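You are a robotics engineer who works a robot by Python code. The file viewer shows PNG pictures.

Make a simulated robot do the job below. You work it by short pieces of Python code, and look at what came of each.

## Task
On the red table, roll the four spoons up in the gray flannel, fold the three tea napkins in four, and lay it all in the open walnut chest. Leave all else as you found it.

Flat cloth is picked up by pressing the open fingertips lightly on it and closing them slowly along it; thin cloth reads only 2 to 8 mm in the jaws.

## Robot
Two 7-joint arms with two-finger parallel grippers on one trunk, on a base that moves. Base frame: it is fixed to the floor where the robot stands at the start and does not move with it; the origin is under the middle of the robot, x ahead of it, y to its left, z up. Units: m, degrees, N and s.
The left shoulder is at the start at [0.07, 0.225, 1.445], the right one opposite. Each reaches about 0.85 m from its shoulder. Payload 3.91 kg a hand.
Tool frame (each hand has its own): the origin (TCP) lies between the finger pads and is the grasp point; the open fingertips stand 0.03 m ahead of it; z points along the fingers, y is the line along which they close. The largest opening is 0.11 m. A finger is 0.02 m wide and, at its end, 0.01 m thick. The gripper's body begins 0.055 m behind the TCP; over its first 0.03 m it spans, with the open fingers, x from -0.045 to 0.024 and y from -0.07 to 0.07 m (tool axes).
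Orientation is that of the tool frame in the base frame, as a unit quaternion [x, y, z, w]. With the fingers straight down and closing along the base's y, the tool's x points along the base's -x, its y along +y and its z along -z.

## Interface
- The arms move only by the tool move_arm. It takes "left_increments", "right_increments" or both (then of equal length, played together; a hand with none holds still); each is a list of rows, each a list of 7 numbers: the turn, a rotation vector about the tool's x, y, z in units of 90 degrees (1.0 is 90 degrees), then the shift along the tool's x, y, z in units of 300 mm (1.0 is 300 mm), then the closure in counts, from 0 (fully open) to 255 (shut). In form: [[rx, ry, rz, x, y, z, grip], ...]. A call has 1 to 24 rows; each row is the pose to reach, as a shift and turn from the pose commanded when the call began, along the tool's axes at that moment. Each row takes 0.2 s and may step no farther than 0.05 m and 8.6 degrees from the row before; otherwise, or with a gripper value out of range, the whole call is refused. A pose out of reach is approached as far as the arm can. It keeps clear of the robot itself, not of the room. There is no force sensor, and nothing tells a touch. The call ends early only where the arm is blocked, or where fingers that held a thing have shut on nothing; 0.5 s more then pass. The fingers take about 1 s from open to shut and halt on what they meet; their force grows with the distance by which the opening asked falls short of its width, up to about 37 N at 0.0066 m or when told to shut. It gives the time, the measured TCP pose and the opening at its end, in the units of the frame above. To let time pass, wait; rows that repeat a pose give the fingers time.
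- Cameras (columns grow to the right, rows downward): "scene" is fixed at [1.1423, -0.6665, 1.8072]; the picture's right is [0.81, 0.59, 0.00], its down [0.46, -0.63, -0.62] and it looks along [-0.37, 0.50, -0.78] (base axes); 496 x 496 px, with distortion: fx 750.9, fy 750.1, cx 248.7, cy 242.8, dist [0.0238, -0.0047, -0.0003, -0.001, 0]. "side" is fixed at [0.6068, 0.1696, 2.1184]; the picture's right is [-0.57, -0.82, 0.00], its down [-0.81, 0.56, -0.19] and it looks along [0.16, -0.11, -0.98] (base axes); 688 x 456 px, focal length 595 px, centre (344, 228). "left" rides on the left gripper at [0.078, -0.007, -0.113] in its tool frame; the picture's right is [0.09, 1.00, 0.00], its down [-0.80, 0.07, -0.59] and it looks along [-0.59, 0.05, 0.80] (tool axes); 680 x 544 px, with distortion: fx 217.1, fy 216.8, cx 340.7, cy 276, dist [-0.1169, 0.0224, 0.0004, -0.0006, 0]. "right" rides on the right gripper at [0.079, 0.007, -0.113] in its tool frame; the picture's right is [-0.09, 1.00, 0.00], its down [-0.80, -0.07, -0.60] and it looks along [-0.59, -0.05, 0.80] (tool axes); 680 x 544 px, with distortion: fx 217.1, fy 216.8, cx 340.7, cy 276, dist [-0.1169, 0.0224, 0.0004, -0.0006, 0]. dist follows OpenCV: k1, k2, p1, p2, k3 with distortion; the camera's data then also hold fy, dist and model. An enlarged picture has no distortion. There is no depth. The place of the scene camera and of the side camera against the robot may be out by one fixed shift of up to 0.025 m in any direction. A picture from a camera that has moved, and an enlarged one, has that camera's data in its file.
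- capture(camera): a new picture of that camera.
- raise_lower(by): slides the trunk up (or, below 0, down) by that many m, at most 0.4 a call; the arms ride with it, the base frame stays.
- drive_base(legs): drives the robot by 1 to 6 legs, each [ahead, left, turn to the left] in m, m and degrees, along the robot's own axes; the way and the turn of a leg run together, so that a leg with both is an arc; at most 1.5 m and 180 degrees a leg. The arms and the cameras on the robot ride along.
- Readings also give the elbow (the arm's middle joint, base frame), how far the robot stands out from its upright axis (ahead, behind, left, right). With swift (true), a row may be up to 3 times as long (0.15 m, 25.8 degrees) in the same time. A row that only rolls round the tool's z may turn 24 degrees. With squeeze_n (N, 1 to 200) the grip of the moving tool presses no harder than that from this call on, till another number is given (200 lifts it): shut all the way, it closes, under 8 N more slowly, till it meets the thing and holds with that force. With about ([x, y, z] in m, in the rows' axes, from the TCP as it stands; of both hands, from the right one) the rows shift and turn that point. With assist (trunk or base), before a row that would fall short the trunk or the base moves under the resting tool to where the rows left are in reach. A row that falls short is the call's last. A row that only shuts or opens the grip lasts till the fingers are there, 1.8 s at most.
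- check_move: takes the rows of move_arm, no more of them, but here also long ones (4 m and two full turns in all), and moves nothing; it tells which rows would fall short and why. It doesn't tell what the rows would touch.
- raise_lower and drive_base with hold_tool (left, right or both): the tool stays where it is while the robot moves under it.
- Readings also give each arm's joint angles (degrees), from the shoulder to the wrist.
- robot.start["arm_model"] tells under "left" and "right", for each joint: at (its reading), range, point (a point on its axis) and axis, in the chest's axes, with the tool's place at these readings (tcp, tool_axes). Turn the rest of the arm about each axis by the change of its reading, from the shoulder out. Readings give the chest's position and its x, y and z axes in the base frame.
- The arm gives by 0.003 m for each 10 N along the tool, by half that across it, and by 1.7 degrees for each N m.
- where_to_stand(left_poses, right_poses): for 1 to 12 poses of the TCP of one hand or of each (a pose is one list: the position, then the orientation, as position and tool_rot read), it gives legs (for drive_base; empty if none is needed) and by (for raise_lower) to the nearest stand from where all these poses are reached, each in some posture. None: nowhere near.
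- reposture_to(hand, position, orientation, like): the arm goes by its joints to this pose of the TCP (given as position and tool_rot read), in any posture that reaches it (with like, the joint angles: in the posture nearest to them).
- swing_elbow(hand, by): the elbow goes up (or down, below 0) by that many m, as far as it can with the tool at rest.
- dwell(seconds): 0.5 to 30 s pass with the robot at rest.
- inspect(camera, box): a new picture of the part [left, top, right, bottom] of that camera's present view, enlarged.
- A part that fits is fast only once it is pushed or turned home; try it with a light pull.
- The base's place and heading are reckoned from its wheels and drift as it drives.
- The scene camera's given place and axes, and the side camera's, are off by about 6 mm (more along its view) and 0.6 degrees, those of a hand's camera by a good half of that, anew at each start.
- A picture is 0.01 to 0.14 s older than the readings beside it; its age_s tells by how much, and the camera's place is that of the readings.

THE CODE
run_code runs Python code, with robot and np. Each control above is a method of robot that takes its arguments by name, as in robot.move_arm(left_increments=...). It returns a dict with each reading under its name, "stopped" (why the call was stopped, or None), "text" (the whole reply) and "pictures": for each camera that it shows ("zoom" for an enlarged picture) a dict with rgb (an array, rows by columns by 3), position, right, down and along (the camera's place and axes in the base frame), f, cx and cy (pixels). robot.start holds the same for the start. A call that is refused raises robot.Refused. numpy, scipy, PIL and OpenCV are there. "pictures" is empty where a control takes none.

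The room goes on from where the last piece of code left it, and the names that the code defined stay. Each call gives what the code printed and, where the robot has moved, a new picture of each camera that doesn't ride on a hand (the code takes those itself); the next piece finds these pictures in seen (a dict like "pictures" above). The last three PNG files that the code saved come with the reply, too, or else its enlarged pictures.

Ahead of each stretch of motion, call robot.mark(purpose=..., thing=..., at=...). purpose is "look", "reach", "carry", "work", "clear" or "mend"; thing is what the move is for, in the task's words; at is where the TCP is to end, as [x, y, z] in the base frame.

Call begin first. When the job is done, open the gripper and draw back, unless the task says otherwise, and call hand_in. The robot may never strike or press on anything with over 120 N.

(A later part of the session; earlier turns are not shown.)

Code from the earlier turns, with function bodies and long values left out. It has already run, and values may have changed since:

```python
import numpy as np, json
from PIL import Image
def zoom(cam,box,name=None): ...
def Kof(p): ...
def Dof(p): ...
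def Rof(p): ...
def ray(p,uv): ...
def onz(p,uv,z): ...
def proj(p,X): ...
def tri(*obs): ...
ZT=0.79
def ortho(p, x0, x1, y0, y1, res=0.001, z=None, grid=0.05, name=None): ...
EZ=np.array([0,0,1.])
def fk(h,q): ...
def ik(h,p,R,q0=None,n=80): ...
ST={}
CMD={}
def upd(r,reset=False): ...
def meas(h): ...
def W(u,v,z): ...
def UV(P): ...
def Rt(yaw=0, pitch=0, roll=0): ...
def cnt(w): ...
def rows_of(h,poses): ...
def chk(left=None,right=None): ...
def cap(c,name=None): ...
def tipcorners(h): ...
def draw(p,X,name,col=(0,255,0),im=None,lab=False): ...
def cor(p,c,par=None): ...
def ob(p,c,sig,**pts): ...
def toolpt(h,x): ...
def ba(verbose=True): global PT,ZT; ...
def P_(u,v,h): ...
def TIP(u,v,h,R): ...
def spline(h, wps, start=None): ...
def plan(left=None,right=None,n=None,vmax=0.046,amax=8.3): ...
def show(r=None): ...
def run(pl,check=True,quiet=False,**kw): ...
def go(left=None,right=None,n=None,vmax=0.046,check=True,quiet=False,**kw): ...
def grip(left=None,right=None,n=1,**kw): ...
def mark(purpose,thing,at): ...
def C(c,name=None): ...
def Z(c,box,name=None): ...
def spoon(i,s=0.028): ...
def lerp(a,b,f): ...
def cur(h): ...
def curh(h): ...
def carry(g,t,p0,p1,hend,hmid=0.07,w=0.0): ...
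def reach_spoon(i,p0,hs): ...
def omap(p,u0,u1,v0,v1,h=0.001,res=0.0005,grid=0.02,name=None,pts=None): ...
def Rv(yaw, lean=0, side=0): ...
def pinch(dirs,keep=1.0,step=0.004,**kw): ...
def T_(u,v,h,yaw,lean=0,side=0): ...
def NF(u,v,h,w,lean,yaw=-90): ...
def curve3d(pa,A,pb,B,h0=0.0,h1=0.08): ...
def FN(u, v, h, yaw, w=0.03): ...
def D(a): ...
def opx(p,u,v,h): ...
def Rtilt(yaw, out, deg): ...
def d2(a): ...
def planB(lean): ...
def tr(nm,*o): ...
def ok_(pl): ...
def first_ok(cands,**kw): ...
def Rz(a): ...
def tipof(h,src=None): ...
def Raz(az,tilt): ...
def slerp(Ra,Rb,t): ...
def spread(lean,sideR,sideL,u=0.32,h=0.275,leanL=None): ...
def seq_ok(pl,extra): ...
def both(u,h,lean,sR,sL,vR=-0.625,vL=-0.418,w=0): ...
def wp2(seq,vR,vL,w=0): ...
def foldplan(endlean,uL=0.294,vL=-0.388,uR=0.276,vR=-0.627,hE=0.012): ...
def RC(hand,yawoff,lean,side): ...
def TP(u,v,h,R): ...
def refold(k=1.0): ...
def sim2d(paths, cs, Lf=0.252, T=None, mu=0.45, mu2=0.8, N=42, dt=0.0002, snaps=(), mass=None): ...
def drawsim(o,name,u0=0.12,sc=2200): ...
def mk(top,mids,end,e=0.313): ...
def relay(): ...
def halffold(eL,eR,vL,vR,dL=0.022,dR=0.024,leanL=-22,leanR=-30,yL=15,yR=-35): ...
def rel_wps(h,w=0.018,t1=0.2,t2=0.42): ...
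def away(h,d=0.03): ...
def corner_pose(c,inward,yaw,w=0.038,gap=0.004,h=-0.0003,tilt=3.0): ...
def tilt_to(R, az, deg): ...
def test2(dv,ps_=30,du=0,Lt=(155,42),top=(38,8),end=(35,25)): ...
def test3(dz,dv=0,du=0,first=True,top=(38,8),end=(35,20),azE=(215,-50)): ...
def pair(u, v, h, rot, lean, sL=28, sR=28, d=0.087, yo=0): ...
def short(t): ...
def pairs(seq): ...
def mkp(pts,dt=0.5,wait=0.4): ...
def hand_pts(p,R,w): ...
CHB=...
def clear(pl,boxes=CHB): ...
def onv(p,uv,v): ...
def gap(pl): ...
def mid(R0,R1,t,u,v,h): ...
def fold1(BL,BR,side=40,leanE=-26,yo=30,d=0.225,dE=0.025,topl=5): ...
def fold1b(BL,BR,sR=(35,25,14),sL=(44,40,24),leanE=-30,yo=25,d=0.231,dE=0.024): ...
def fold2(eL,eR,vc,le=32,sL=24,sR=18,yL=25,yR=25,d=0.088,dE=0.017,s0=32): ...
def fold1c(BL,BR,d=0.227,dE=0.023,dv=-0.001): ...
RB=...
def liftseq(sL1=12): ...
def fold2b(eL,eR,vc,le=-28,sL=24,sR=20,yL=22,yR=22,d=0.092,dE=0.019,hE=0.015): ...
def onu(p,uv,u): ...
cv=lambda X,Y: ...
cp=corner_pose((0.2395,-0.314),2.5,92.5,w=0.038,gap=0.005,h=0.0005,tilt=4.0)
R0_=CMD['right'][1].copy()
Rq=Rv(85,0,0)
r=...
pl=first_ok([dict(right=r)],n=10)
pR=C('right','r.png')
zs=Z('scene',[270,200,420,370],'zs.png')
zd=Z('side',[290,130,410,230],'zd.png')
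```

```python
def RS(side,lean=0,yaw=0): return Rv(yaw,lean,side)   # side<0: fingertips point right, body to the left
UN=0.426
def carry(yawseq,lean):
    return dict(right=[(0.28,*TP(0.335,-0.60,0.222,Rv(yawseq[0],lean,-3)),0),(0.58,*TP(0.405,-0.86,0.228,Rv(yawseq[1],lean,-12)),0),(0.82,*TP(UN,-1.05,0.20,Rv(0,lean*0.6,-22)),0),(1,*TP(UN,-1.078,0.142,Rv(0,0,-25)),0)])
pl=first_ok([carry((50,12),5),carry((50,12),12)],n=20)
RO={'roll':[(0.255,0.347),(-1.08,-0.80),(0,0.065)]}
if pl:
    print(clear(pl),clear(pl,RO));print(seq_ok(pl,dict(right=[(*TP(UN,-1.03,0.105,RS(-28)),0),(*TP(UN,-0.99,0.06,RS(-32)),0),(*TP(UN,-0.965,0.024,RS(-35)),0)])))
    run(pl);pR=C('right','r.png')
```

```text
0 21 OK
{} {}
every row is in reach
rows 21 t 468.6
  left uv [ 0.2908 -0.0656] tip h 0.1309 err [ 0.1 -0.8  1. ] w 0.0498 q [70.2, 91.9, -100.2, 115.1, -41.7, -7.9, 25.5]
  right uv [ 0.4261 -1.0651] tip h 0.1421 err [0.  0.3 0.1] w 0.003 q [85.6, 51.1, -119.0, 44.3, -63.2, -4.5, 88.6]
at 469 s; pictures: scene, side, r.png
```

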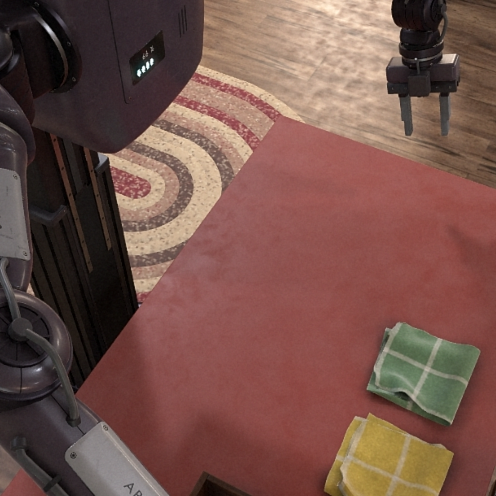

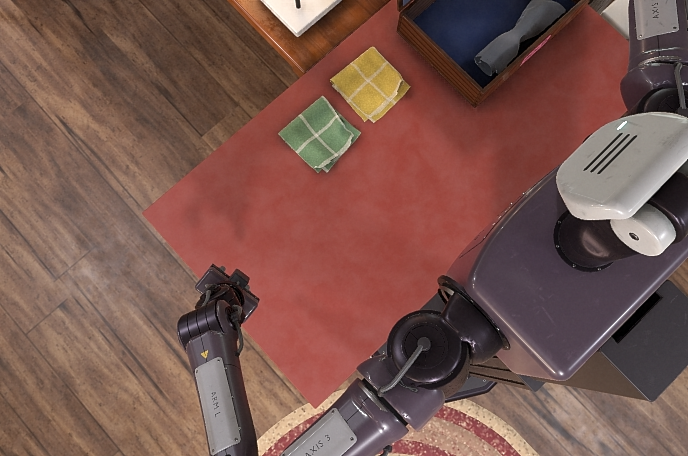

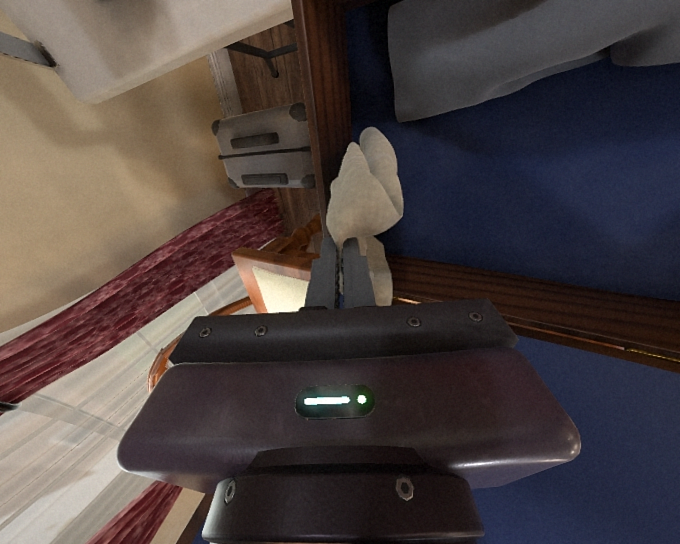

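```python
print('right wall floor',[UV(onz(pR,q,ZT+0.012))[:2].round(3) for q in[(348,20),(352,130)]],'rim out',[UV(onz(pR,q,ZT+0.083))[:2].round(3) for q in[(293,10),(311,170)]])
for q in[(370,128),(354,143),(402,210),(328,205)]: print(q,[onu(pR,q,u).round(3) for u in(0.36,0.375,0.39)])
print('roll',[UV(onz(pR,q,ZT+0.016))[:2].round(3) for q in[(398,122),(500,97),(600,55)]])
zr=Z('right',[300,100,440,320],'zr.png')
```

```text
right wall floor [array([ 0.261, -1.115]), array([ 0.353, -1.117])] rim out [array([ 0.271, -1.128]), array([ 0.382, -1.132])]
(370, 128) [array([ 0.36 , -1.227, -0.38 ]), array([ 0.375, -1.483, -1.153]), array([ 0.39 , -1.74 , -1.927])]
(354, 143) [array([ 0.36, -1.08,  0.1 ]), array([ 0.375, -1.162, -0.101]), array([ 0.39 , -1.244, -0.303])]
(402, 210) [array([ 0.36 , -1.017,  0.235]), array([ 0.375, -1.025,  0.193]), array([ 0.39 , -1.032,  0.152])]
(328, 205) [array([ 0.36 , -1.031,  0.235]), array([ 0.375, -1.054,  0.194]), array([ 0.39 , -1.078,  0.153])]
roll [array([ 0.348, -1.066]), array([ 0.332, -0.98 ]), array([ 0.316, -0.928])]
at 469 s; pictures: zr.png
```

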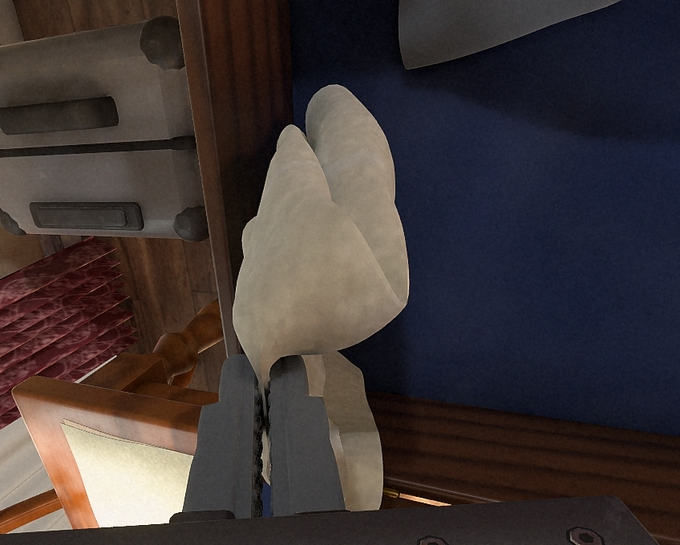

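```python
def layrows(v0,sg,u=UN,hf=0.012,L=0.115,t0=25,t1=38,yaw=0):
    # v0: where the free edges come to lie; sg: direction of travel along v
    S=[(0.02,0.0),(0.042,-0.012),(0.064,-0.03),(0.084,-0.053),(0.099,-0.075),(0.110,-0.091),(L+0.001,None)];out=[]
    for i,(x,dh) in enumerate(S):
        h=hf+(L+dh if dh is not None else 0.014)
        out.append((*TP(u,v0+sg*x,h,Rv(yaw,0,-sg*lerp(t0,t1,(i+1)/len(S)))),0))
    return {'right':out}
pl=layrows(-1.086,1);t=ok_(pl);print(t,clear(pl),clear(pl,RO),[tipof('right',x[:2]).round(3).tolist() for x in pl['right']])
if t=='OK':
    mark('carry','beige tea napkin',pl['right'][-1][0]);run(pl);pR=C('right','r.png');zr=Z('right',[170,70,450,310],'zr.png')
```

```text
OK {('right', 'lid0'): (0.047, 6), ('right', 'far wall'): (0.037, 6)} {('right', 'roll'): (0.0465, 6)} [[0.426, -1.066, 0.127], [0.426, -1.044, 0.115], [0.426, -1.022, 0.097], [0.426, -1.002, 0.074], [0.426, -0.987, 0.052], [0.426, -0.976, 0.036], [0.426, -0.97, 0.026]]
rows 7 t 470.9
  left uv [ 0.2908 -0.0649] tip h 0.1306 err [-0.  -0.1  0.7] w 0.0498 q [70.3, 92.1, -100.1, 115.3, -41.9, -7.9, 25.5]
  right uv [ 0.4261 -0.9503] tip h 0.0265 err [-0.   1.2  0.6] w 0.003 q [70.4, 33.5, -120.6, 43.5, -61.0, -19.8, 111.1]
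at 471 s; pictures: scene, side, r.png, zr.png
```

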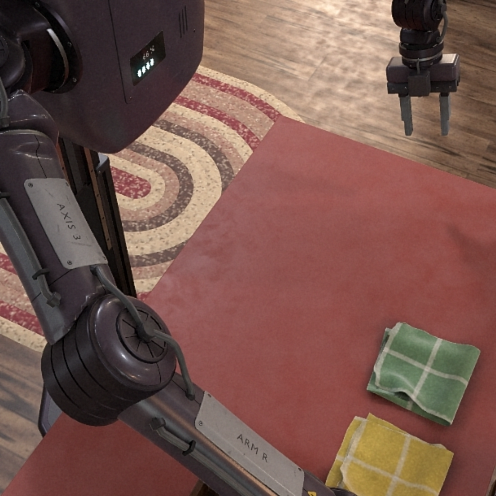

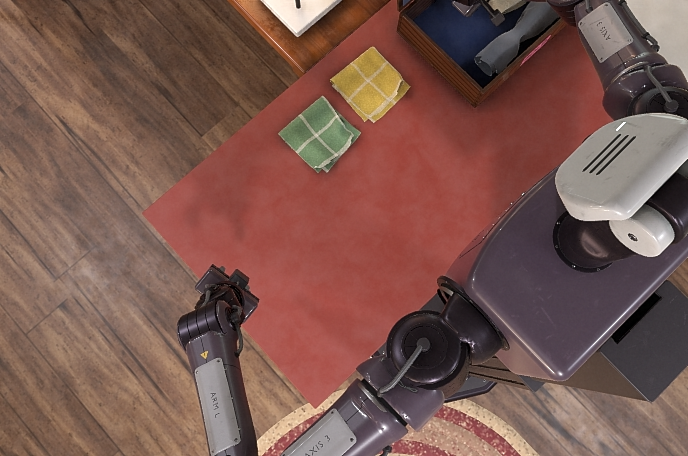

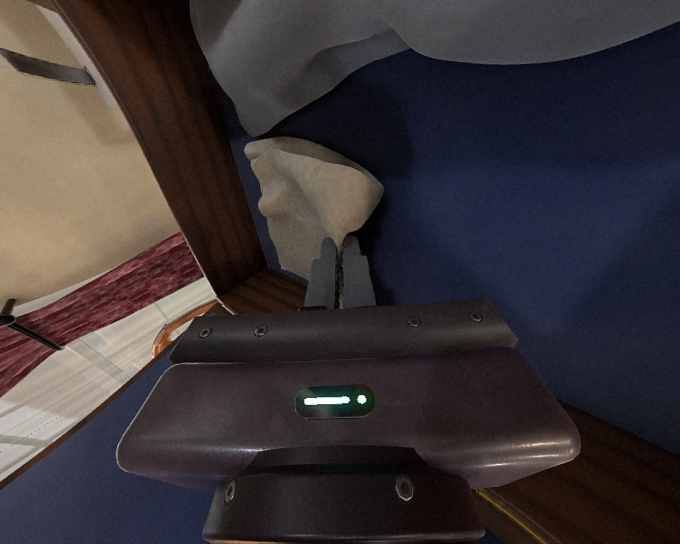

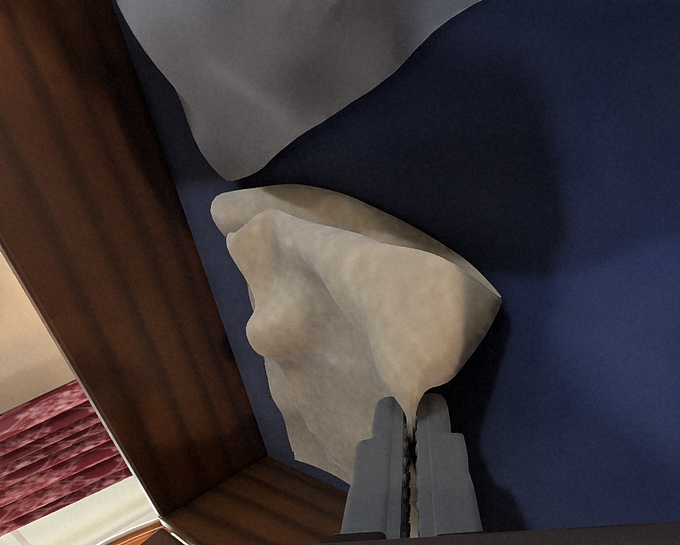

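```python
mark('clear','beige tea napkin',TIP(0.42,-0.90,0.13,Rv(0)))
run({'right':[(CMD['right'][0]+EZ*0.002,CMD['right'][1],0.017)]},quiet=True)
r=[(0.4,*away('right',0.03),0.02),(1,*TP(0.425,-0.90,0.125,Rv(15,0,-20)),0.036)]
pl=first_ok([dict(right=r)],n=7);print(clear(pl));run(pl)
pR=C('right','r.png');a=omap(pR,0.24,0.52,-1.14,-0.84,h=0.02,res=0.0005,name='m.png')
```

```text
0 7 OK
{('right', 'far wall'): (0.0369, 1), ('right', 'lid0'): (0.0469, 1)}
rows 7 t 474.5
  left uv [ 0.2909 -0.0651] tip h 0.1306 err [ 0.1 -0.3  0.7] w 0.0498 q [69.9, 91.7, -100.4, 114.9, -41.3, -8.0, 25.4]
  right uv [ 0.4245 -0.8897] tip h 0.1246 err [-0.5  0.  -0.3] w 0.036 q [86.6, 48.7, -114.5, 69.6, -71.3, -11.4, 98.1]
at 475 s; pictures: scene, side, r.png, m.png
```

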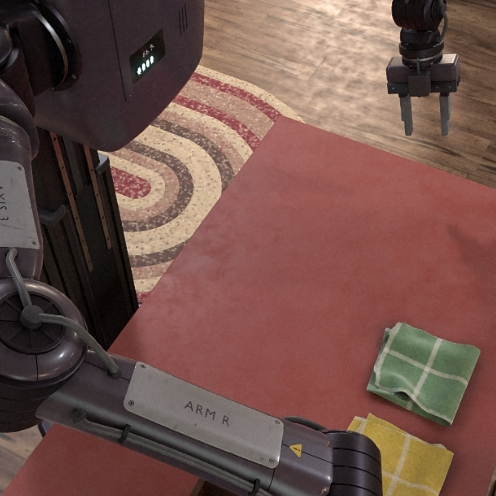

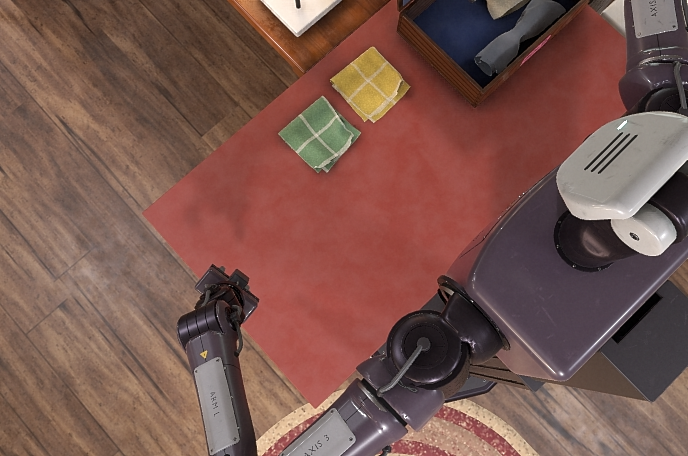

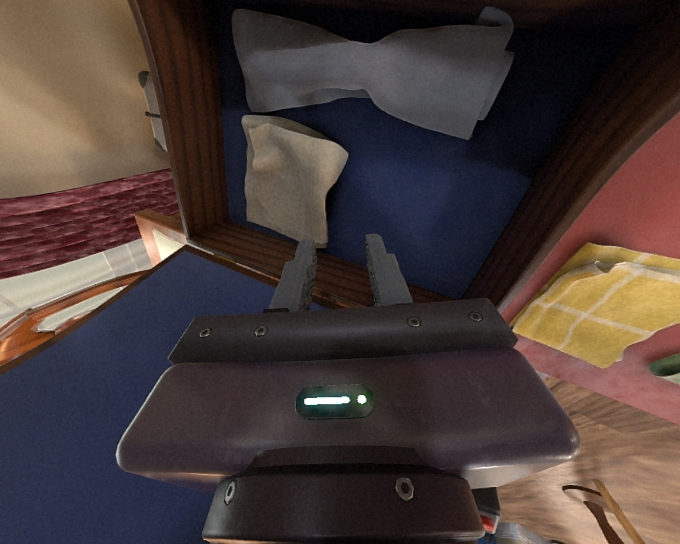

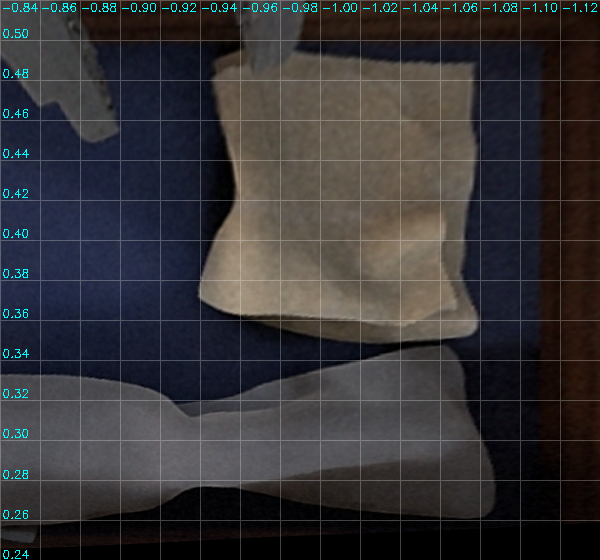

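```python
def bright(p,name,g=1.8): Image.fromarray(np.clip(p['rgb'].astype(float)*g,0,255).astype('u1')).save(name)
zr=Z('right',[225,100,375,255]);bright(zr,'zr.png');zd=Z('side',[470,0,550,50]);bright(zd,'zd.png',1.5)
```

```text
at 475 s; pictures: zr.png, zd.png
```

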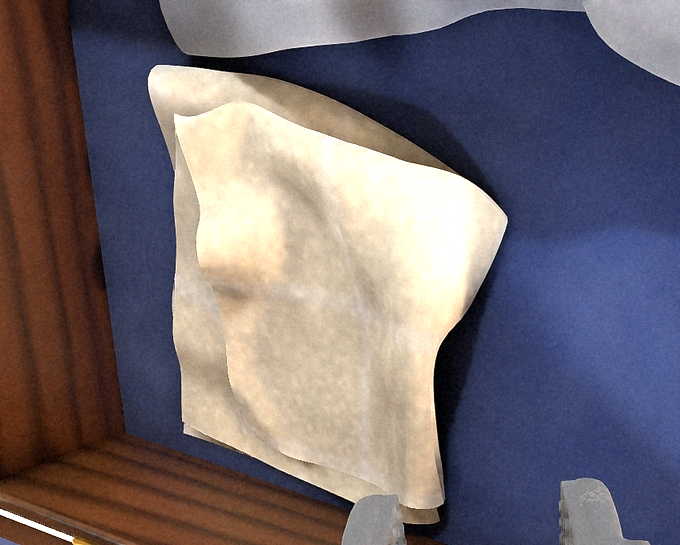

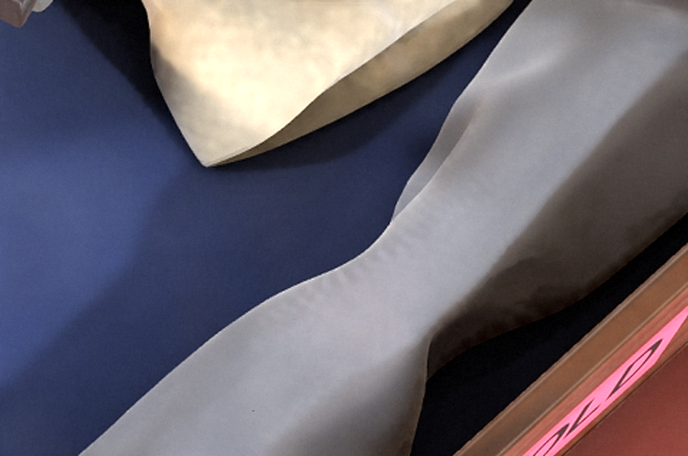

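```python
tr('corner',(zr,(507,217)),(zd,(206,165)));tr('mid',(zr,(437,350)),(zd,(151,55)))
print(curve3d(zd,[(151,55),(148,20),(300,105),(380,58)],zr,[(445,505),(435,420),(437,350),(465,305),(507,217),(470,180),(400,158),(330,135),(250,103)],0.01,0.08).round(4))
zg=Z('side',[270,35,420,185],'zg.png');a=omap(zg,0.35,0.56,-0.70,-0.34,h=0.008,res=0.0005,name='m.png')
```

```text
corner [ 0.3736 -0.9406  0.0121] [0.0012, 0.0012]
mid [ 0.419  -0.9628 -0.0007] [0.0064, 0.0064]
[[ 0.4097 -0.9541  0.01    1.2463]
 [ 0.4147 -0.9539  0.022   0.6863]
 [ 0.3619 -0.9518  0.0455  0.1919]
 [ 0.3613 -0.9909  0.026   0.19  ]]
at 475 s; pictures: zg.png, m.png
```

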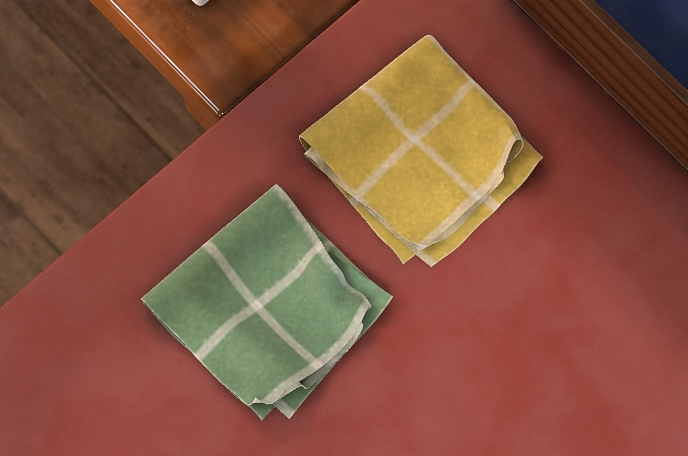

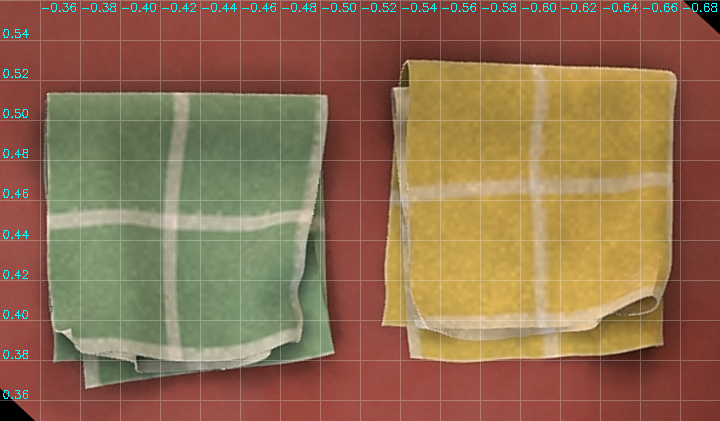

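```python
r=[(0.35,*T_(0.42,-0.76,0.135,40,3,-10),0.038),(1,*T_(0.428,-0.436,0.06,88,0,0),0.038)]
pl=first_ok([dict(right=r)],n=12);print(clear(pl))
if pl:
    mark('reach','green tea napkin',TIP(0.498,-0.433,0.06,Rv(90)));ok=run(pl)
    if ok:
        r=robot.drive_base(legs=[[0.07,0,0]]);upd(r,True);print(r['stopped'],ST['robot x, y, heading'],r['stands out'])
```

```text
0 14 OK
{('right', 'lid3'): (0.0441, 4), ('right', 'lid2'): (0.0458, 4), ('right', 'left wall'): (0.0453, 3)}
rows 14 t 478.5
  left uv [ 0.2909 -0.0645] tip h 0.1304 err [-0.   0.3  0.5] w 0.0498 q [70.3, 92.1, -100.0, 115.5, -42.1, -8.1, 25.7]
  right uv [ 0.4282 -0.4355] tip h 0.0607 err [0.1 0.5 0.7] w 0.039 q [78.9, -2.5, -114.9, 52.8, -63.7, 5.0, 60.8]
None [0.5537, -0.1468, 8.1] [0.59, 0.26, 0.59, 0.28]
at 480 s; pictures: scene, side
```

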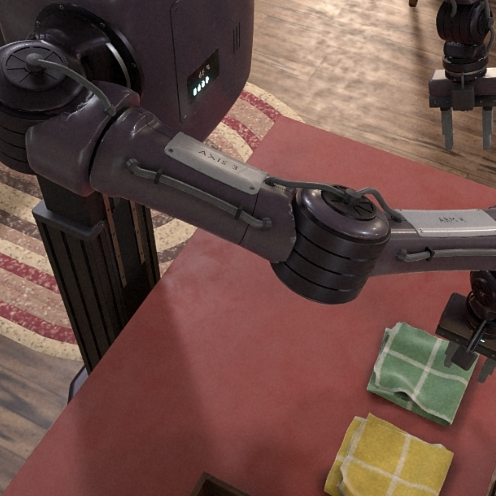

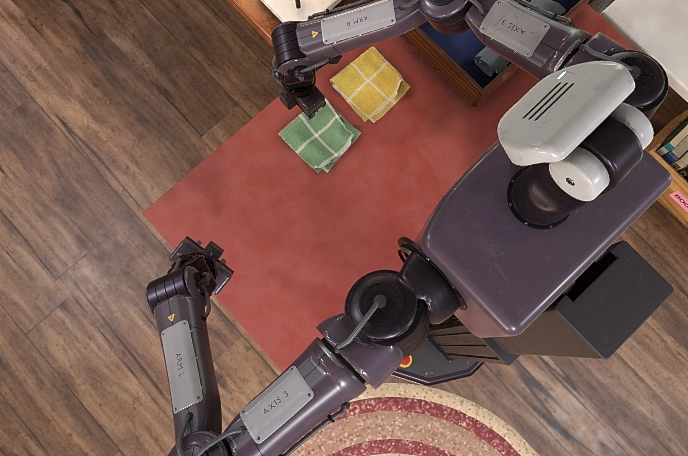

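```python
r=robot.capture(camera='right');print([k for k in r.keys()][:30])
if 'right_position' in r: upd(r,True)
show();pR=C('right','r.png');a=omap(pR,0.35,0.56,-0.70,-0.34,h=0.008,res=0.0005,name='m.png',pts=[(0.513,-0.363),(0.5125,-0.503),(0.525,-0.677)])
```

```text
['stopped', 'text', 'taken', 'pictures']
  left uv [ 0.3625 -0.0648] tip h 0.1302 err [0. 0. 0.] w 0.0498 q [70.4, 92.1, -100.0, 115.6, -42.1, -8.1, 25.7]
  right uv [ 0.499  -0.4363] tip h 0.0599 err [0. 0. 0.] w 0.039 q [78.9, -2.3, -114.8, 53.1, -63.7, 4.8, 60.9]
at 480 s; pictures: r.png, m.png
```

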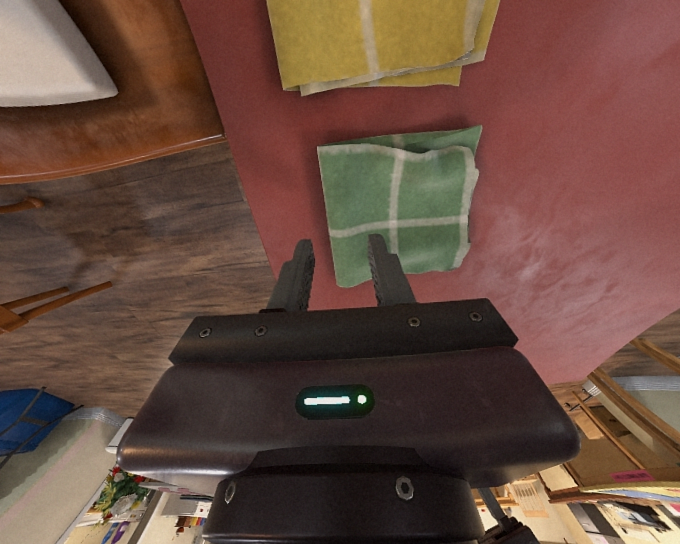

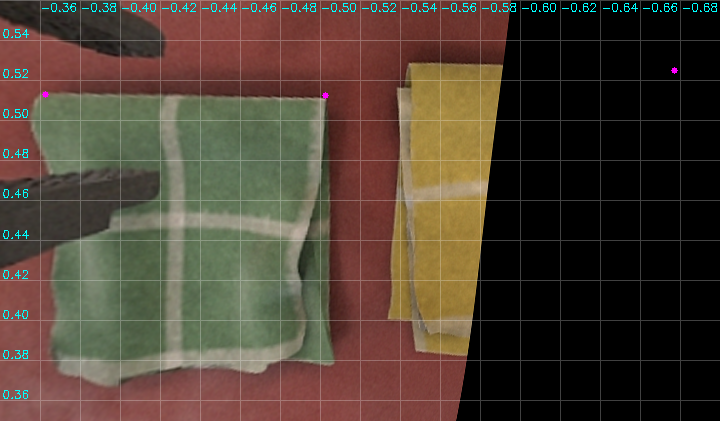

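```python
show()
import inspect as _i
ps=C('side','s.png'); pc=C('scene','c.png'); pr=C('right','r.png')
```

```text
left uv [ 0.3625 -0.0648] tip h 0.1302 err [0. 0. 0.] w 0.0498 q [70.4, 92.1, -100.0, 115.6, -42.1, -8.1, 25.7]
  right uv [ 0.499  -0.4363] tip h 0.0599 err [0. 0. 0.] w 0.039 q [78.9, -2.3, -114.8, 53.1, -63.7, 4.8, 60.9]
at 480 s; pictures: s.png, c.png, r.png
```

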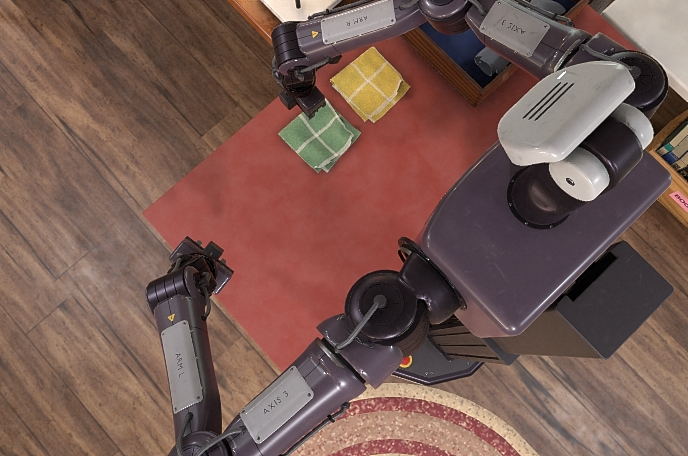

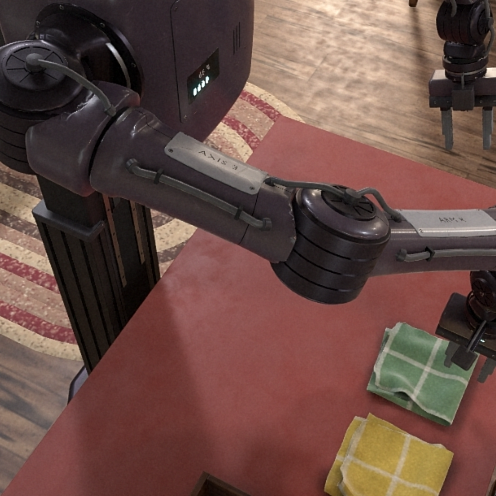

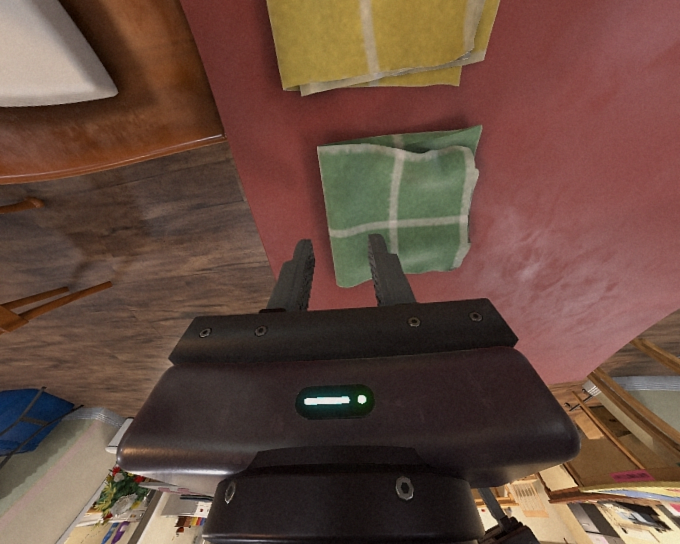

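```python
print(CHB,RO,RB)
z=Z('right',(270,100,510,310),'z.png')
omap(pr,0.33,0.58,-0.72,-0.32,h=0.004,name='o.png')
```

```text
{'left wall': [(0.244, 0.517), (-0.758, -0.748), (0, 0.083)], 'near wall': [(0.244, 0.253), (-1.137, -0.748), (0, 0.083)], 'right wall': [(0.244, 0.517), (-1.137, -1.125), (0, 0.083)], 'far wall': [(0.508, 0.517), (-1.137, -0.748), (0, 0.083)], 'lid0': [(np.float64(0.518), 0.6), (-1.135, -0.749), (np.float64(0.08), np.float64(0.12))], 'lid1': [(np.float64(0.525), 0.6), (-1.135, -0.749), (np.float64(0.12), np.float64(0.16))], 'lid2': [(np.float64(0.532), 0.6), (-1.135, -0.749), (np.float64(0.15999999999999998), np.float64(0.19999999999999998))], 'lid3': [(np.float64(0.539), 0.6), (-1.135, -0.749), (np.float64(0.19999999999999998), np.float64(0.24))], 'lid4': [(np.float64(0.546), 0.6), (-1.135, -0.749), (np.float64(0.24), np.float64(0.27999999999999997))], 'lid5': [(np.float64(0.553), 0.6), (-1.135, -0.749), (np.float64(0.27999999999999997), np.float64(0.31999999999999995))], 'lid6': [(np.float64(0.56), 0.6), (-1.135, -0.749), (np.float64(0.31999999999999995), np.float64(0.35999999999999993))]} {'roll': [(0.255, 0.347), (-1.08, -0.8), (0, 0.065)]} {'roll': [(0.05, 0.16), (-0.67, -0.4), (0, 0.045)], 'yellow': [(0.38, 0.53), (-0.68, -0.53), (0, 0.035)], 'green': [(0.385, 0.525), (-0.505, -0.375), (0, 0.03)], 'table': [(0, 0.58), (-1.14, 0), (-0.1, 0)]}
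at 480 s; pictures: z.png, o.png
```

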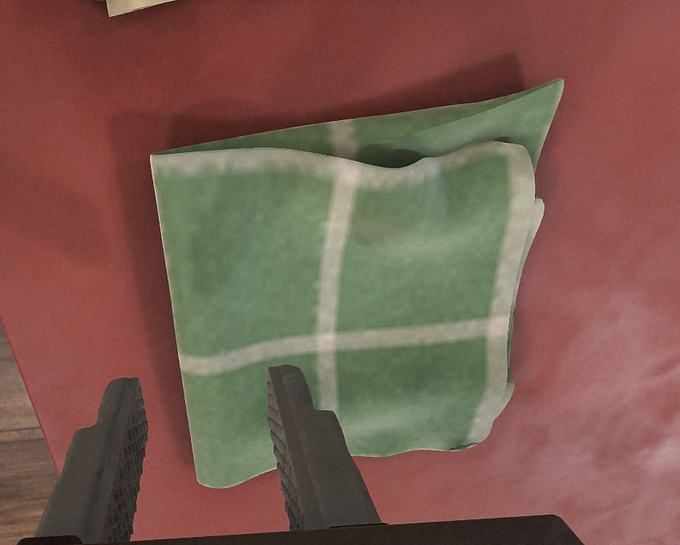

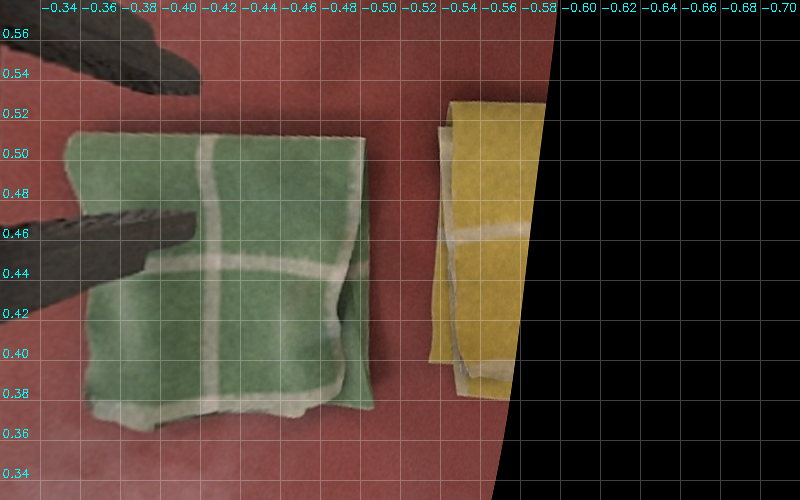

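```python
BG={'beige':[(0.35,0.497),(-1.08,-0.94),(0,0.035)]}
cp=corner_pose((0.513,-0.433),179,89,w=0.038,gap=0.005,h=0.0005,tilt=4.0)
pl={'right':[cp(0.035),cp(0.012),cp()]}
print(ok_(pl),clear(pl), UV(cp()[0]))
UG=0.428
lr=layrows(-0.787,-1,u=UG)
print(clear(lr),clear(lr,RO),clear(lr,BG))
print([np.round(UV(p),3) for p,R,w in lr['right']])
ex=[(*TP(0.47,-0.433,0.165,Rv(89)),0),(*TP(0.44,-0.6,0.225,Rv(45)),0),(*TP(UG,-0.80,0.225,Rv(0,0,10)),0),(*TP(UG,-0.795,0.142,Rv(0,0,25)),0)]+lr['right']
print(chk(right=pl['right']+ex)[:600])
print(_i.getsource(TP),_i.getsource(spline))
```

```text
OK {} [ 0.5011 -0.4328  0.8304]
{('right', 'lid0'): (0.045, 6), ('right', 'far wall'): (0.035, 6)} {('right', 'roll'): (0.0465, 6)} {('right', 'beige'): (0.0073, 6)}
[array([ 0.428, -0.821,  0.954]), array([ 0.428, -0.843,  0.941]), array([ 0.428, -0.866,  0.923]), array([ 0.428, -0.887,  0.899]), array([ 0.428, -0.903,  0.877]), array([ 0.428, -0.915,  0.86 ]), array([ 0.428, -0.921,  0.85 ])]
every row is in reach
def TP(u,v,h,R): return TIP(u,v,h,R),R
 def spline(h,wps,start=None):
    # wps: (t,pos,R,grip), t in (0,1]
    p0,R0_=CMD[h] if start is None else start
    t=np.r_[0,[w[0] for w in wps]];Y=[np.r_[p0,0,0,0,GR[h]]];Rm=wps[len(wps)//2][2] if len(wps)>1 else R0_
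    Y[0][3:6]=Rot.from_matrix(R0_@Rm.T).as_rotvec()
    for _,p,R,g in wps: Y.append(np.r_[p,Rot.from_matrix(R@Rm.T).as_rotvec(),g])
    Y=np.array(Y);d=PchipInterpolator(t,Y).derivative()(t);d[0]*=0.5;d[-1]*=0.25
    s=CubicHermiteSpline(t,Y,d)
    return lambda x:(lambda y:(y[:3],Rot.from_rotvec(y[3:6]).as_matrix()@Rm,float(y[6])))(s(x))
at 480 s; pictures: scene, side
```

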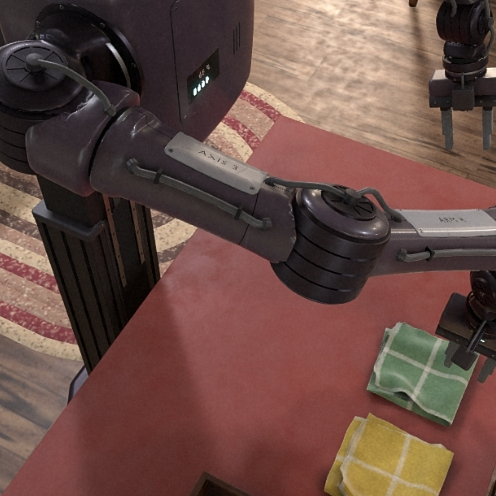

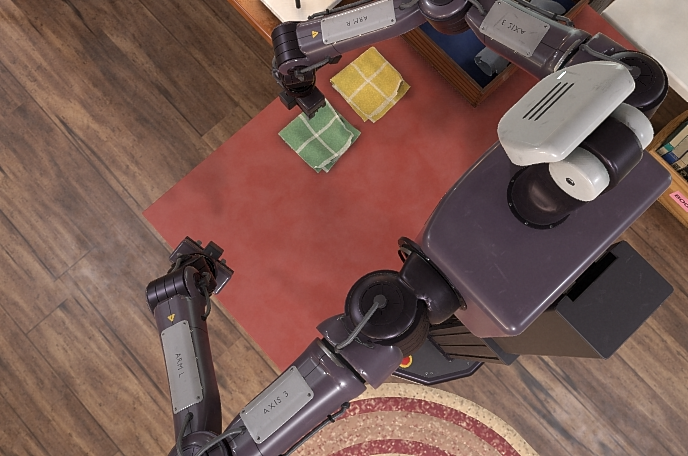

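```python
mark('reach','green tea napkin',cp()[0])
run({'right':[cp(0.035),cp(0.012),cp()]})
a=Z('right',(250,110,500,330),'a.png')
pinch({'right':D(179)},keep=0.9)
b=Z('right',(250,60,520,330),'b.png')
```

```text
rows 3 t 481.3
  left uv [ 0.3611 -0.0647] tip h 0.1306 err [-1.4 -0.2  0.4] w 0.0498 q [70.3, 92.0, -100.0, 115.5, -42.1, -8.1, 25.8]
  right uv [ 0.5013 -0.4324] tip h 0.0015 err [0.2 0.4 1. ] w 0.039 q [68.5, -15.5, -123.4, 24.2, -61.4, 17.3, 50.1]
rows 10 t 484.3
  left uv [ 0.3613 -0.0647] tip h 0.1303 err [-1.2 -0.1  0.1] w 0.0498 q [70.3, 92.0, -100.0, 115.5, -42.1, -8.1, 25.8]
  right uv [ 0.4863 -0.4323] tip h 0.0015 err [0.4 0.3 1. ] w 0.0097 q [70.1, -10.1, -118.7, 35.4, -61.5, 10.6, 53.2]
at 484 s; pictures: scene, side, a.png, b.png
```

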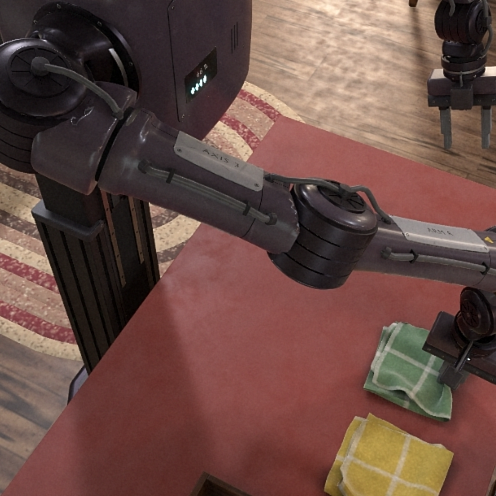

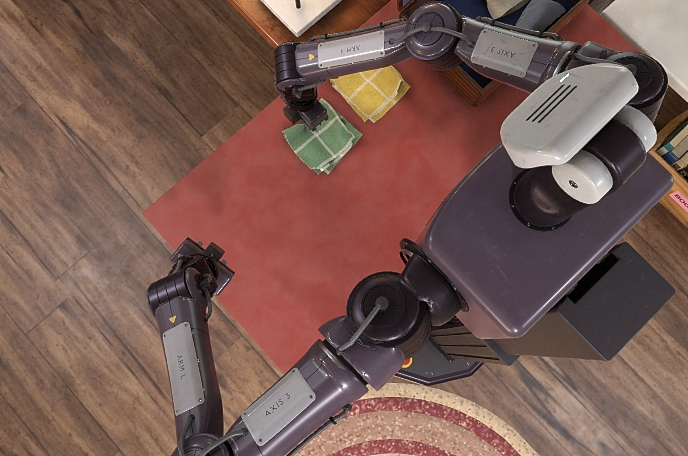

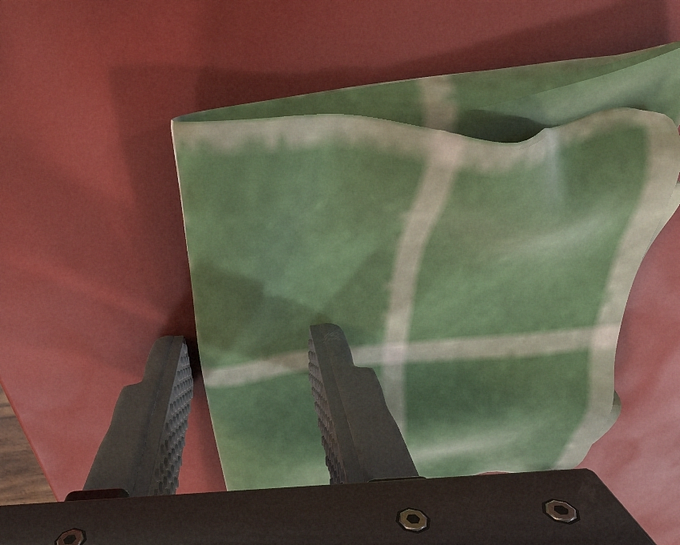

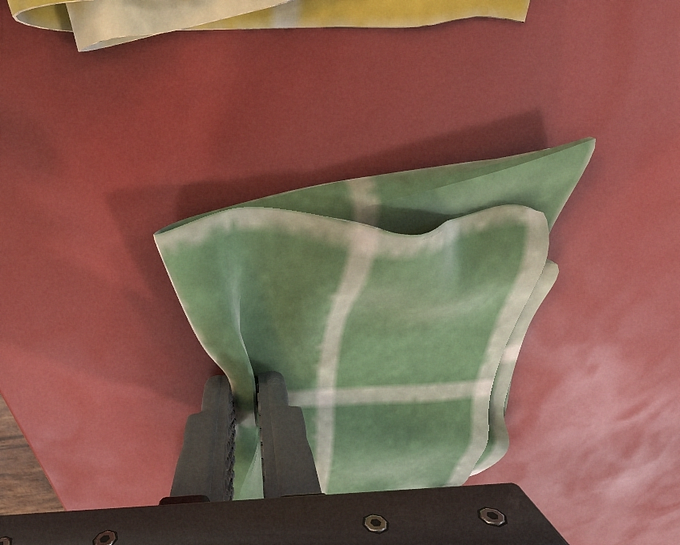

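```python
pl=plan(right=[(0.35,*TP(0.478,-0.433,0.045,Rv(88)),0),(0.7,*TP(0.455,-0.435,0.115,Rv(84)),0),(1,*TP(0.44,-0.445,0.17,Rv(76)),0)],n=11)
print(ok_(pl))
mark('carry','green tea napkin',pl['right'][-1][0])
run(pl)
a=C('right','a.png'); b=Z('scene',(330,270,496,450),'b.png'); c=C('left','c.png')
```

```text
OK
rows 11 t 487.0
  left uv [ 0.3614 -0.065 ] tip h 0.1302 err [-1.1 -0.4  0. ] w 0.0498 q [70.2, 91.8, -100.2, 115.2, -41.7, -8.1, 25.6]
  right uv [ 0.4391 -0.4458] tip h 0.1702 err [-0.8 -1.   0.2] w 0.0095 q [91.0, 10.9, -107.1, 85.2, -72.8, 2.3, 88.2]
at 488 s; pictures: scene, side, a.png, b.png, c.png
```

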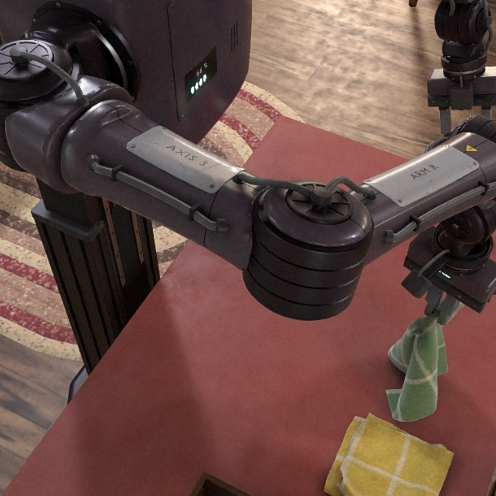

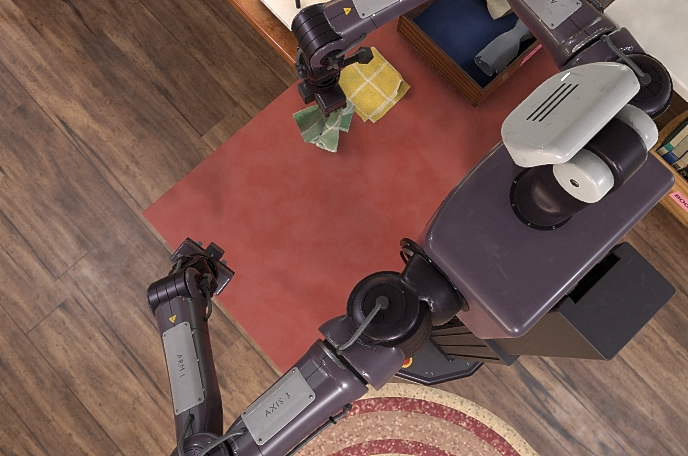

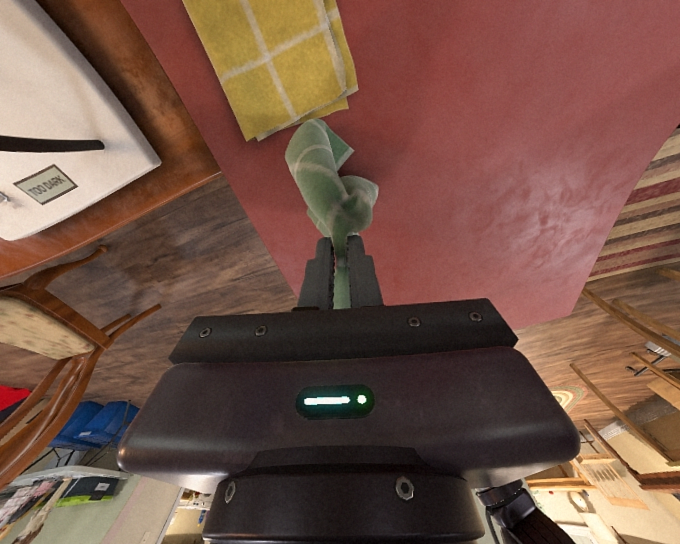

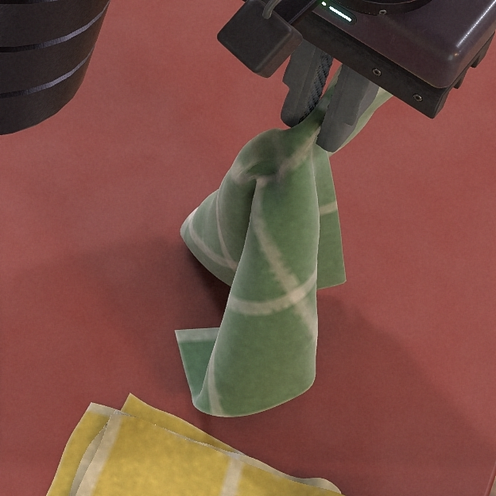

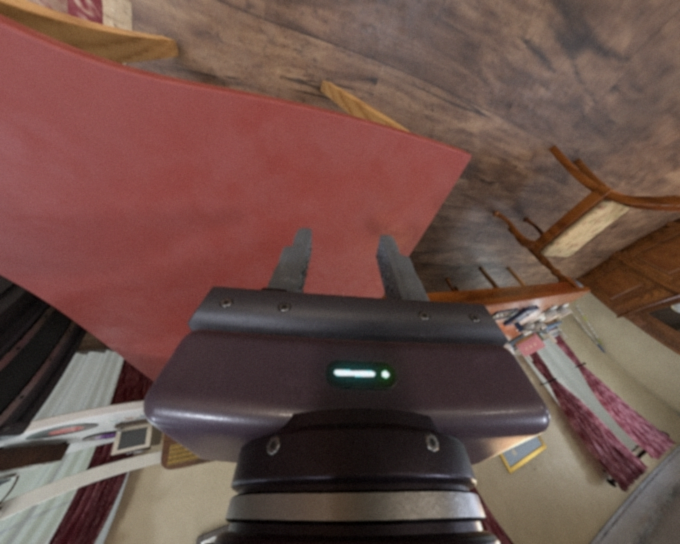

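```python
a=Z('side',(275,80,385,170),'a.png'); b=Z('right',(270,105,410,275),'b.png'); c=Z('scene',(375,285,485,430),'c.png')
```

```text
at 488 s; pictures: a.png, b.png, c.png
```

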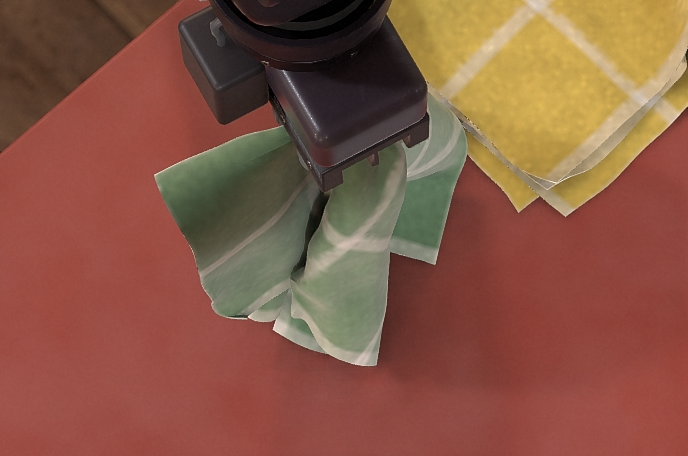

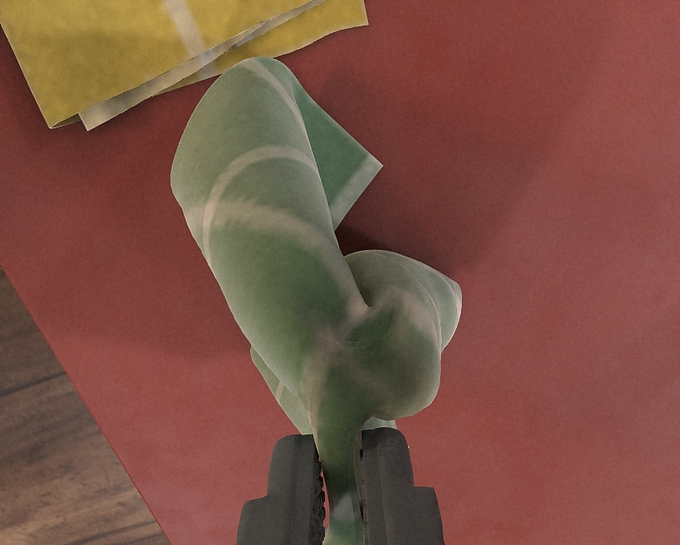

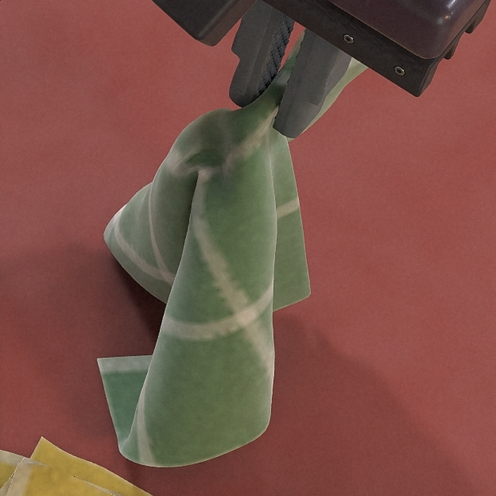

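```python
tr('cornerA',(c,(98,358)),(b,(382,165)),(a,(436,263)))
tr('cornerB',(c,(104,238)),(b,(461,292)),(a,(377,365)))
tr('cornerC',(c,(310,295)),(b,(251,352)))
tr('cornerC2',(c,(310,295)),(a,(274,328)))
tr('low',(c,(150,465)),(b,(250,58)))
full=C('scene')
d=Z('scene',(420,270,496,346),'d.png')
e=Z('side',(290,100,345,160),'e.png')
```

```text
cornerA [ 0.4071 -0.4875  0.0019] [0.0004, 0.0007, 0.0005]
cornerB [ 0.3876 -0.4314  0.0084] [0.0017, 0.0026, 0.0012]
cornerC [ 0.4789 -0.4466  0.0544] [0.0001, 0.0001]
cornerC2 [ 0.4605 -0.4099 -0.0191] [0.0207, 0.0207]
low [ 0.4445 -0.5369  0.0263] [0.001, 0.001]
at 488 s; pictures: d.png, e.png
```

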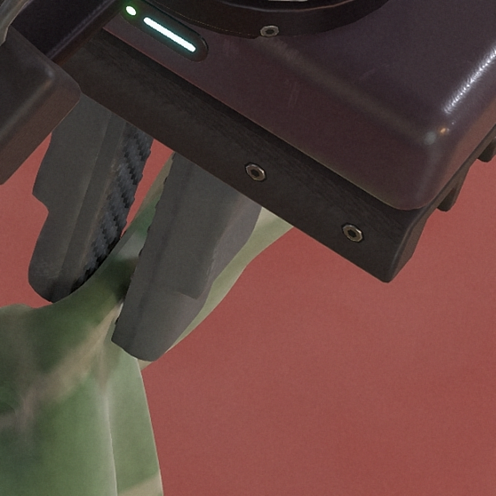

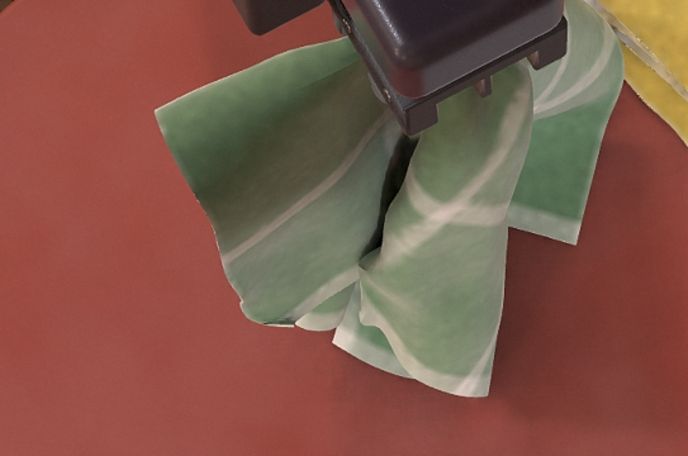

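```python
import types
fs=[k for k,v in globals().items() if isinstance(v,types.FunctionType)]
print(fs)
for u,v in((0.33,-0.52),(0.29,-0.58),(0.27,-0.62)):
    pl=plan(right=[(0.5,*TP((0.44+u)/2+0.03,(-0.445+v)/2+0.02,0.26,Rv(82)),0),(1,*TP(u,v,0.285,Rv(88)),0)],n=8)
    print(u,v,ok_(pl))
```

```text
['zoom', 'Kof', 'Dof', 'Rof', 'ray', 'onz', 'proj', 'tri', 'ortho', 'fk', 'ik', 'upd', 'meas', 'W', 'UV', 'Rt', 'cnt', 'rows_of', 'chk', 'cap', 'tipcorners', 'draw', 'least_squares', 'cor', 'ob', 'toolpt', 'ba', 'P_', 'TIP', 'spline', 'plan', 'show', 'run', 'go', 'grip', 'mark', 'C', 'Z', 'spoon', 'lerp', 'cur', 'curh', 'carry', 'reach_spoon', 'onv', 'onu', 'omap', 'Rv', 'f', 'pinch', 'T_', 'NF', 'curve3d', 'FN', 'D', 'opx', 'Rtilt', 'd2', 'planB', 'tr', 'ok_', 'first_ok', 'Rz', 'tipof', 'Raz', 'slerp', 'spread', 'seq_ok', 'both', 'wp2', 'foldplan', 'RC', 'TP', 'refold', 'sim2d', 'drawsim', 'mk', 'relay', 'halffold', 'rel_wps', 'away', 'corner_pose', 'cpL', 'cpR', 'tilt_to', 'test2', 'test3', 'cpF', 'cpN', 'pair', 'short', 'pairs', 'mkp', 'hand_pts', 'clear', 'fold2', 'gap', 'cp', 'mid', 'fold1', 'fold1b', 'fold1c', 'liftseq', 'fold2b', 'cv', 'RS', 'layrows', 'bright']
0.33 -0.52 OK
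0.29 -0.58 OK
0.27 -0.62 OK
at 488 s; pictures: scene, side
```

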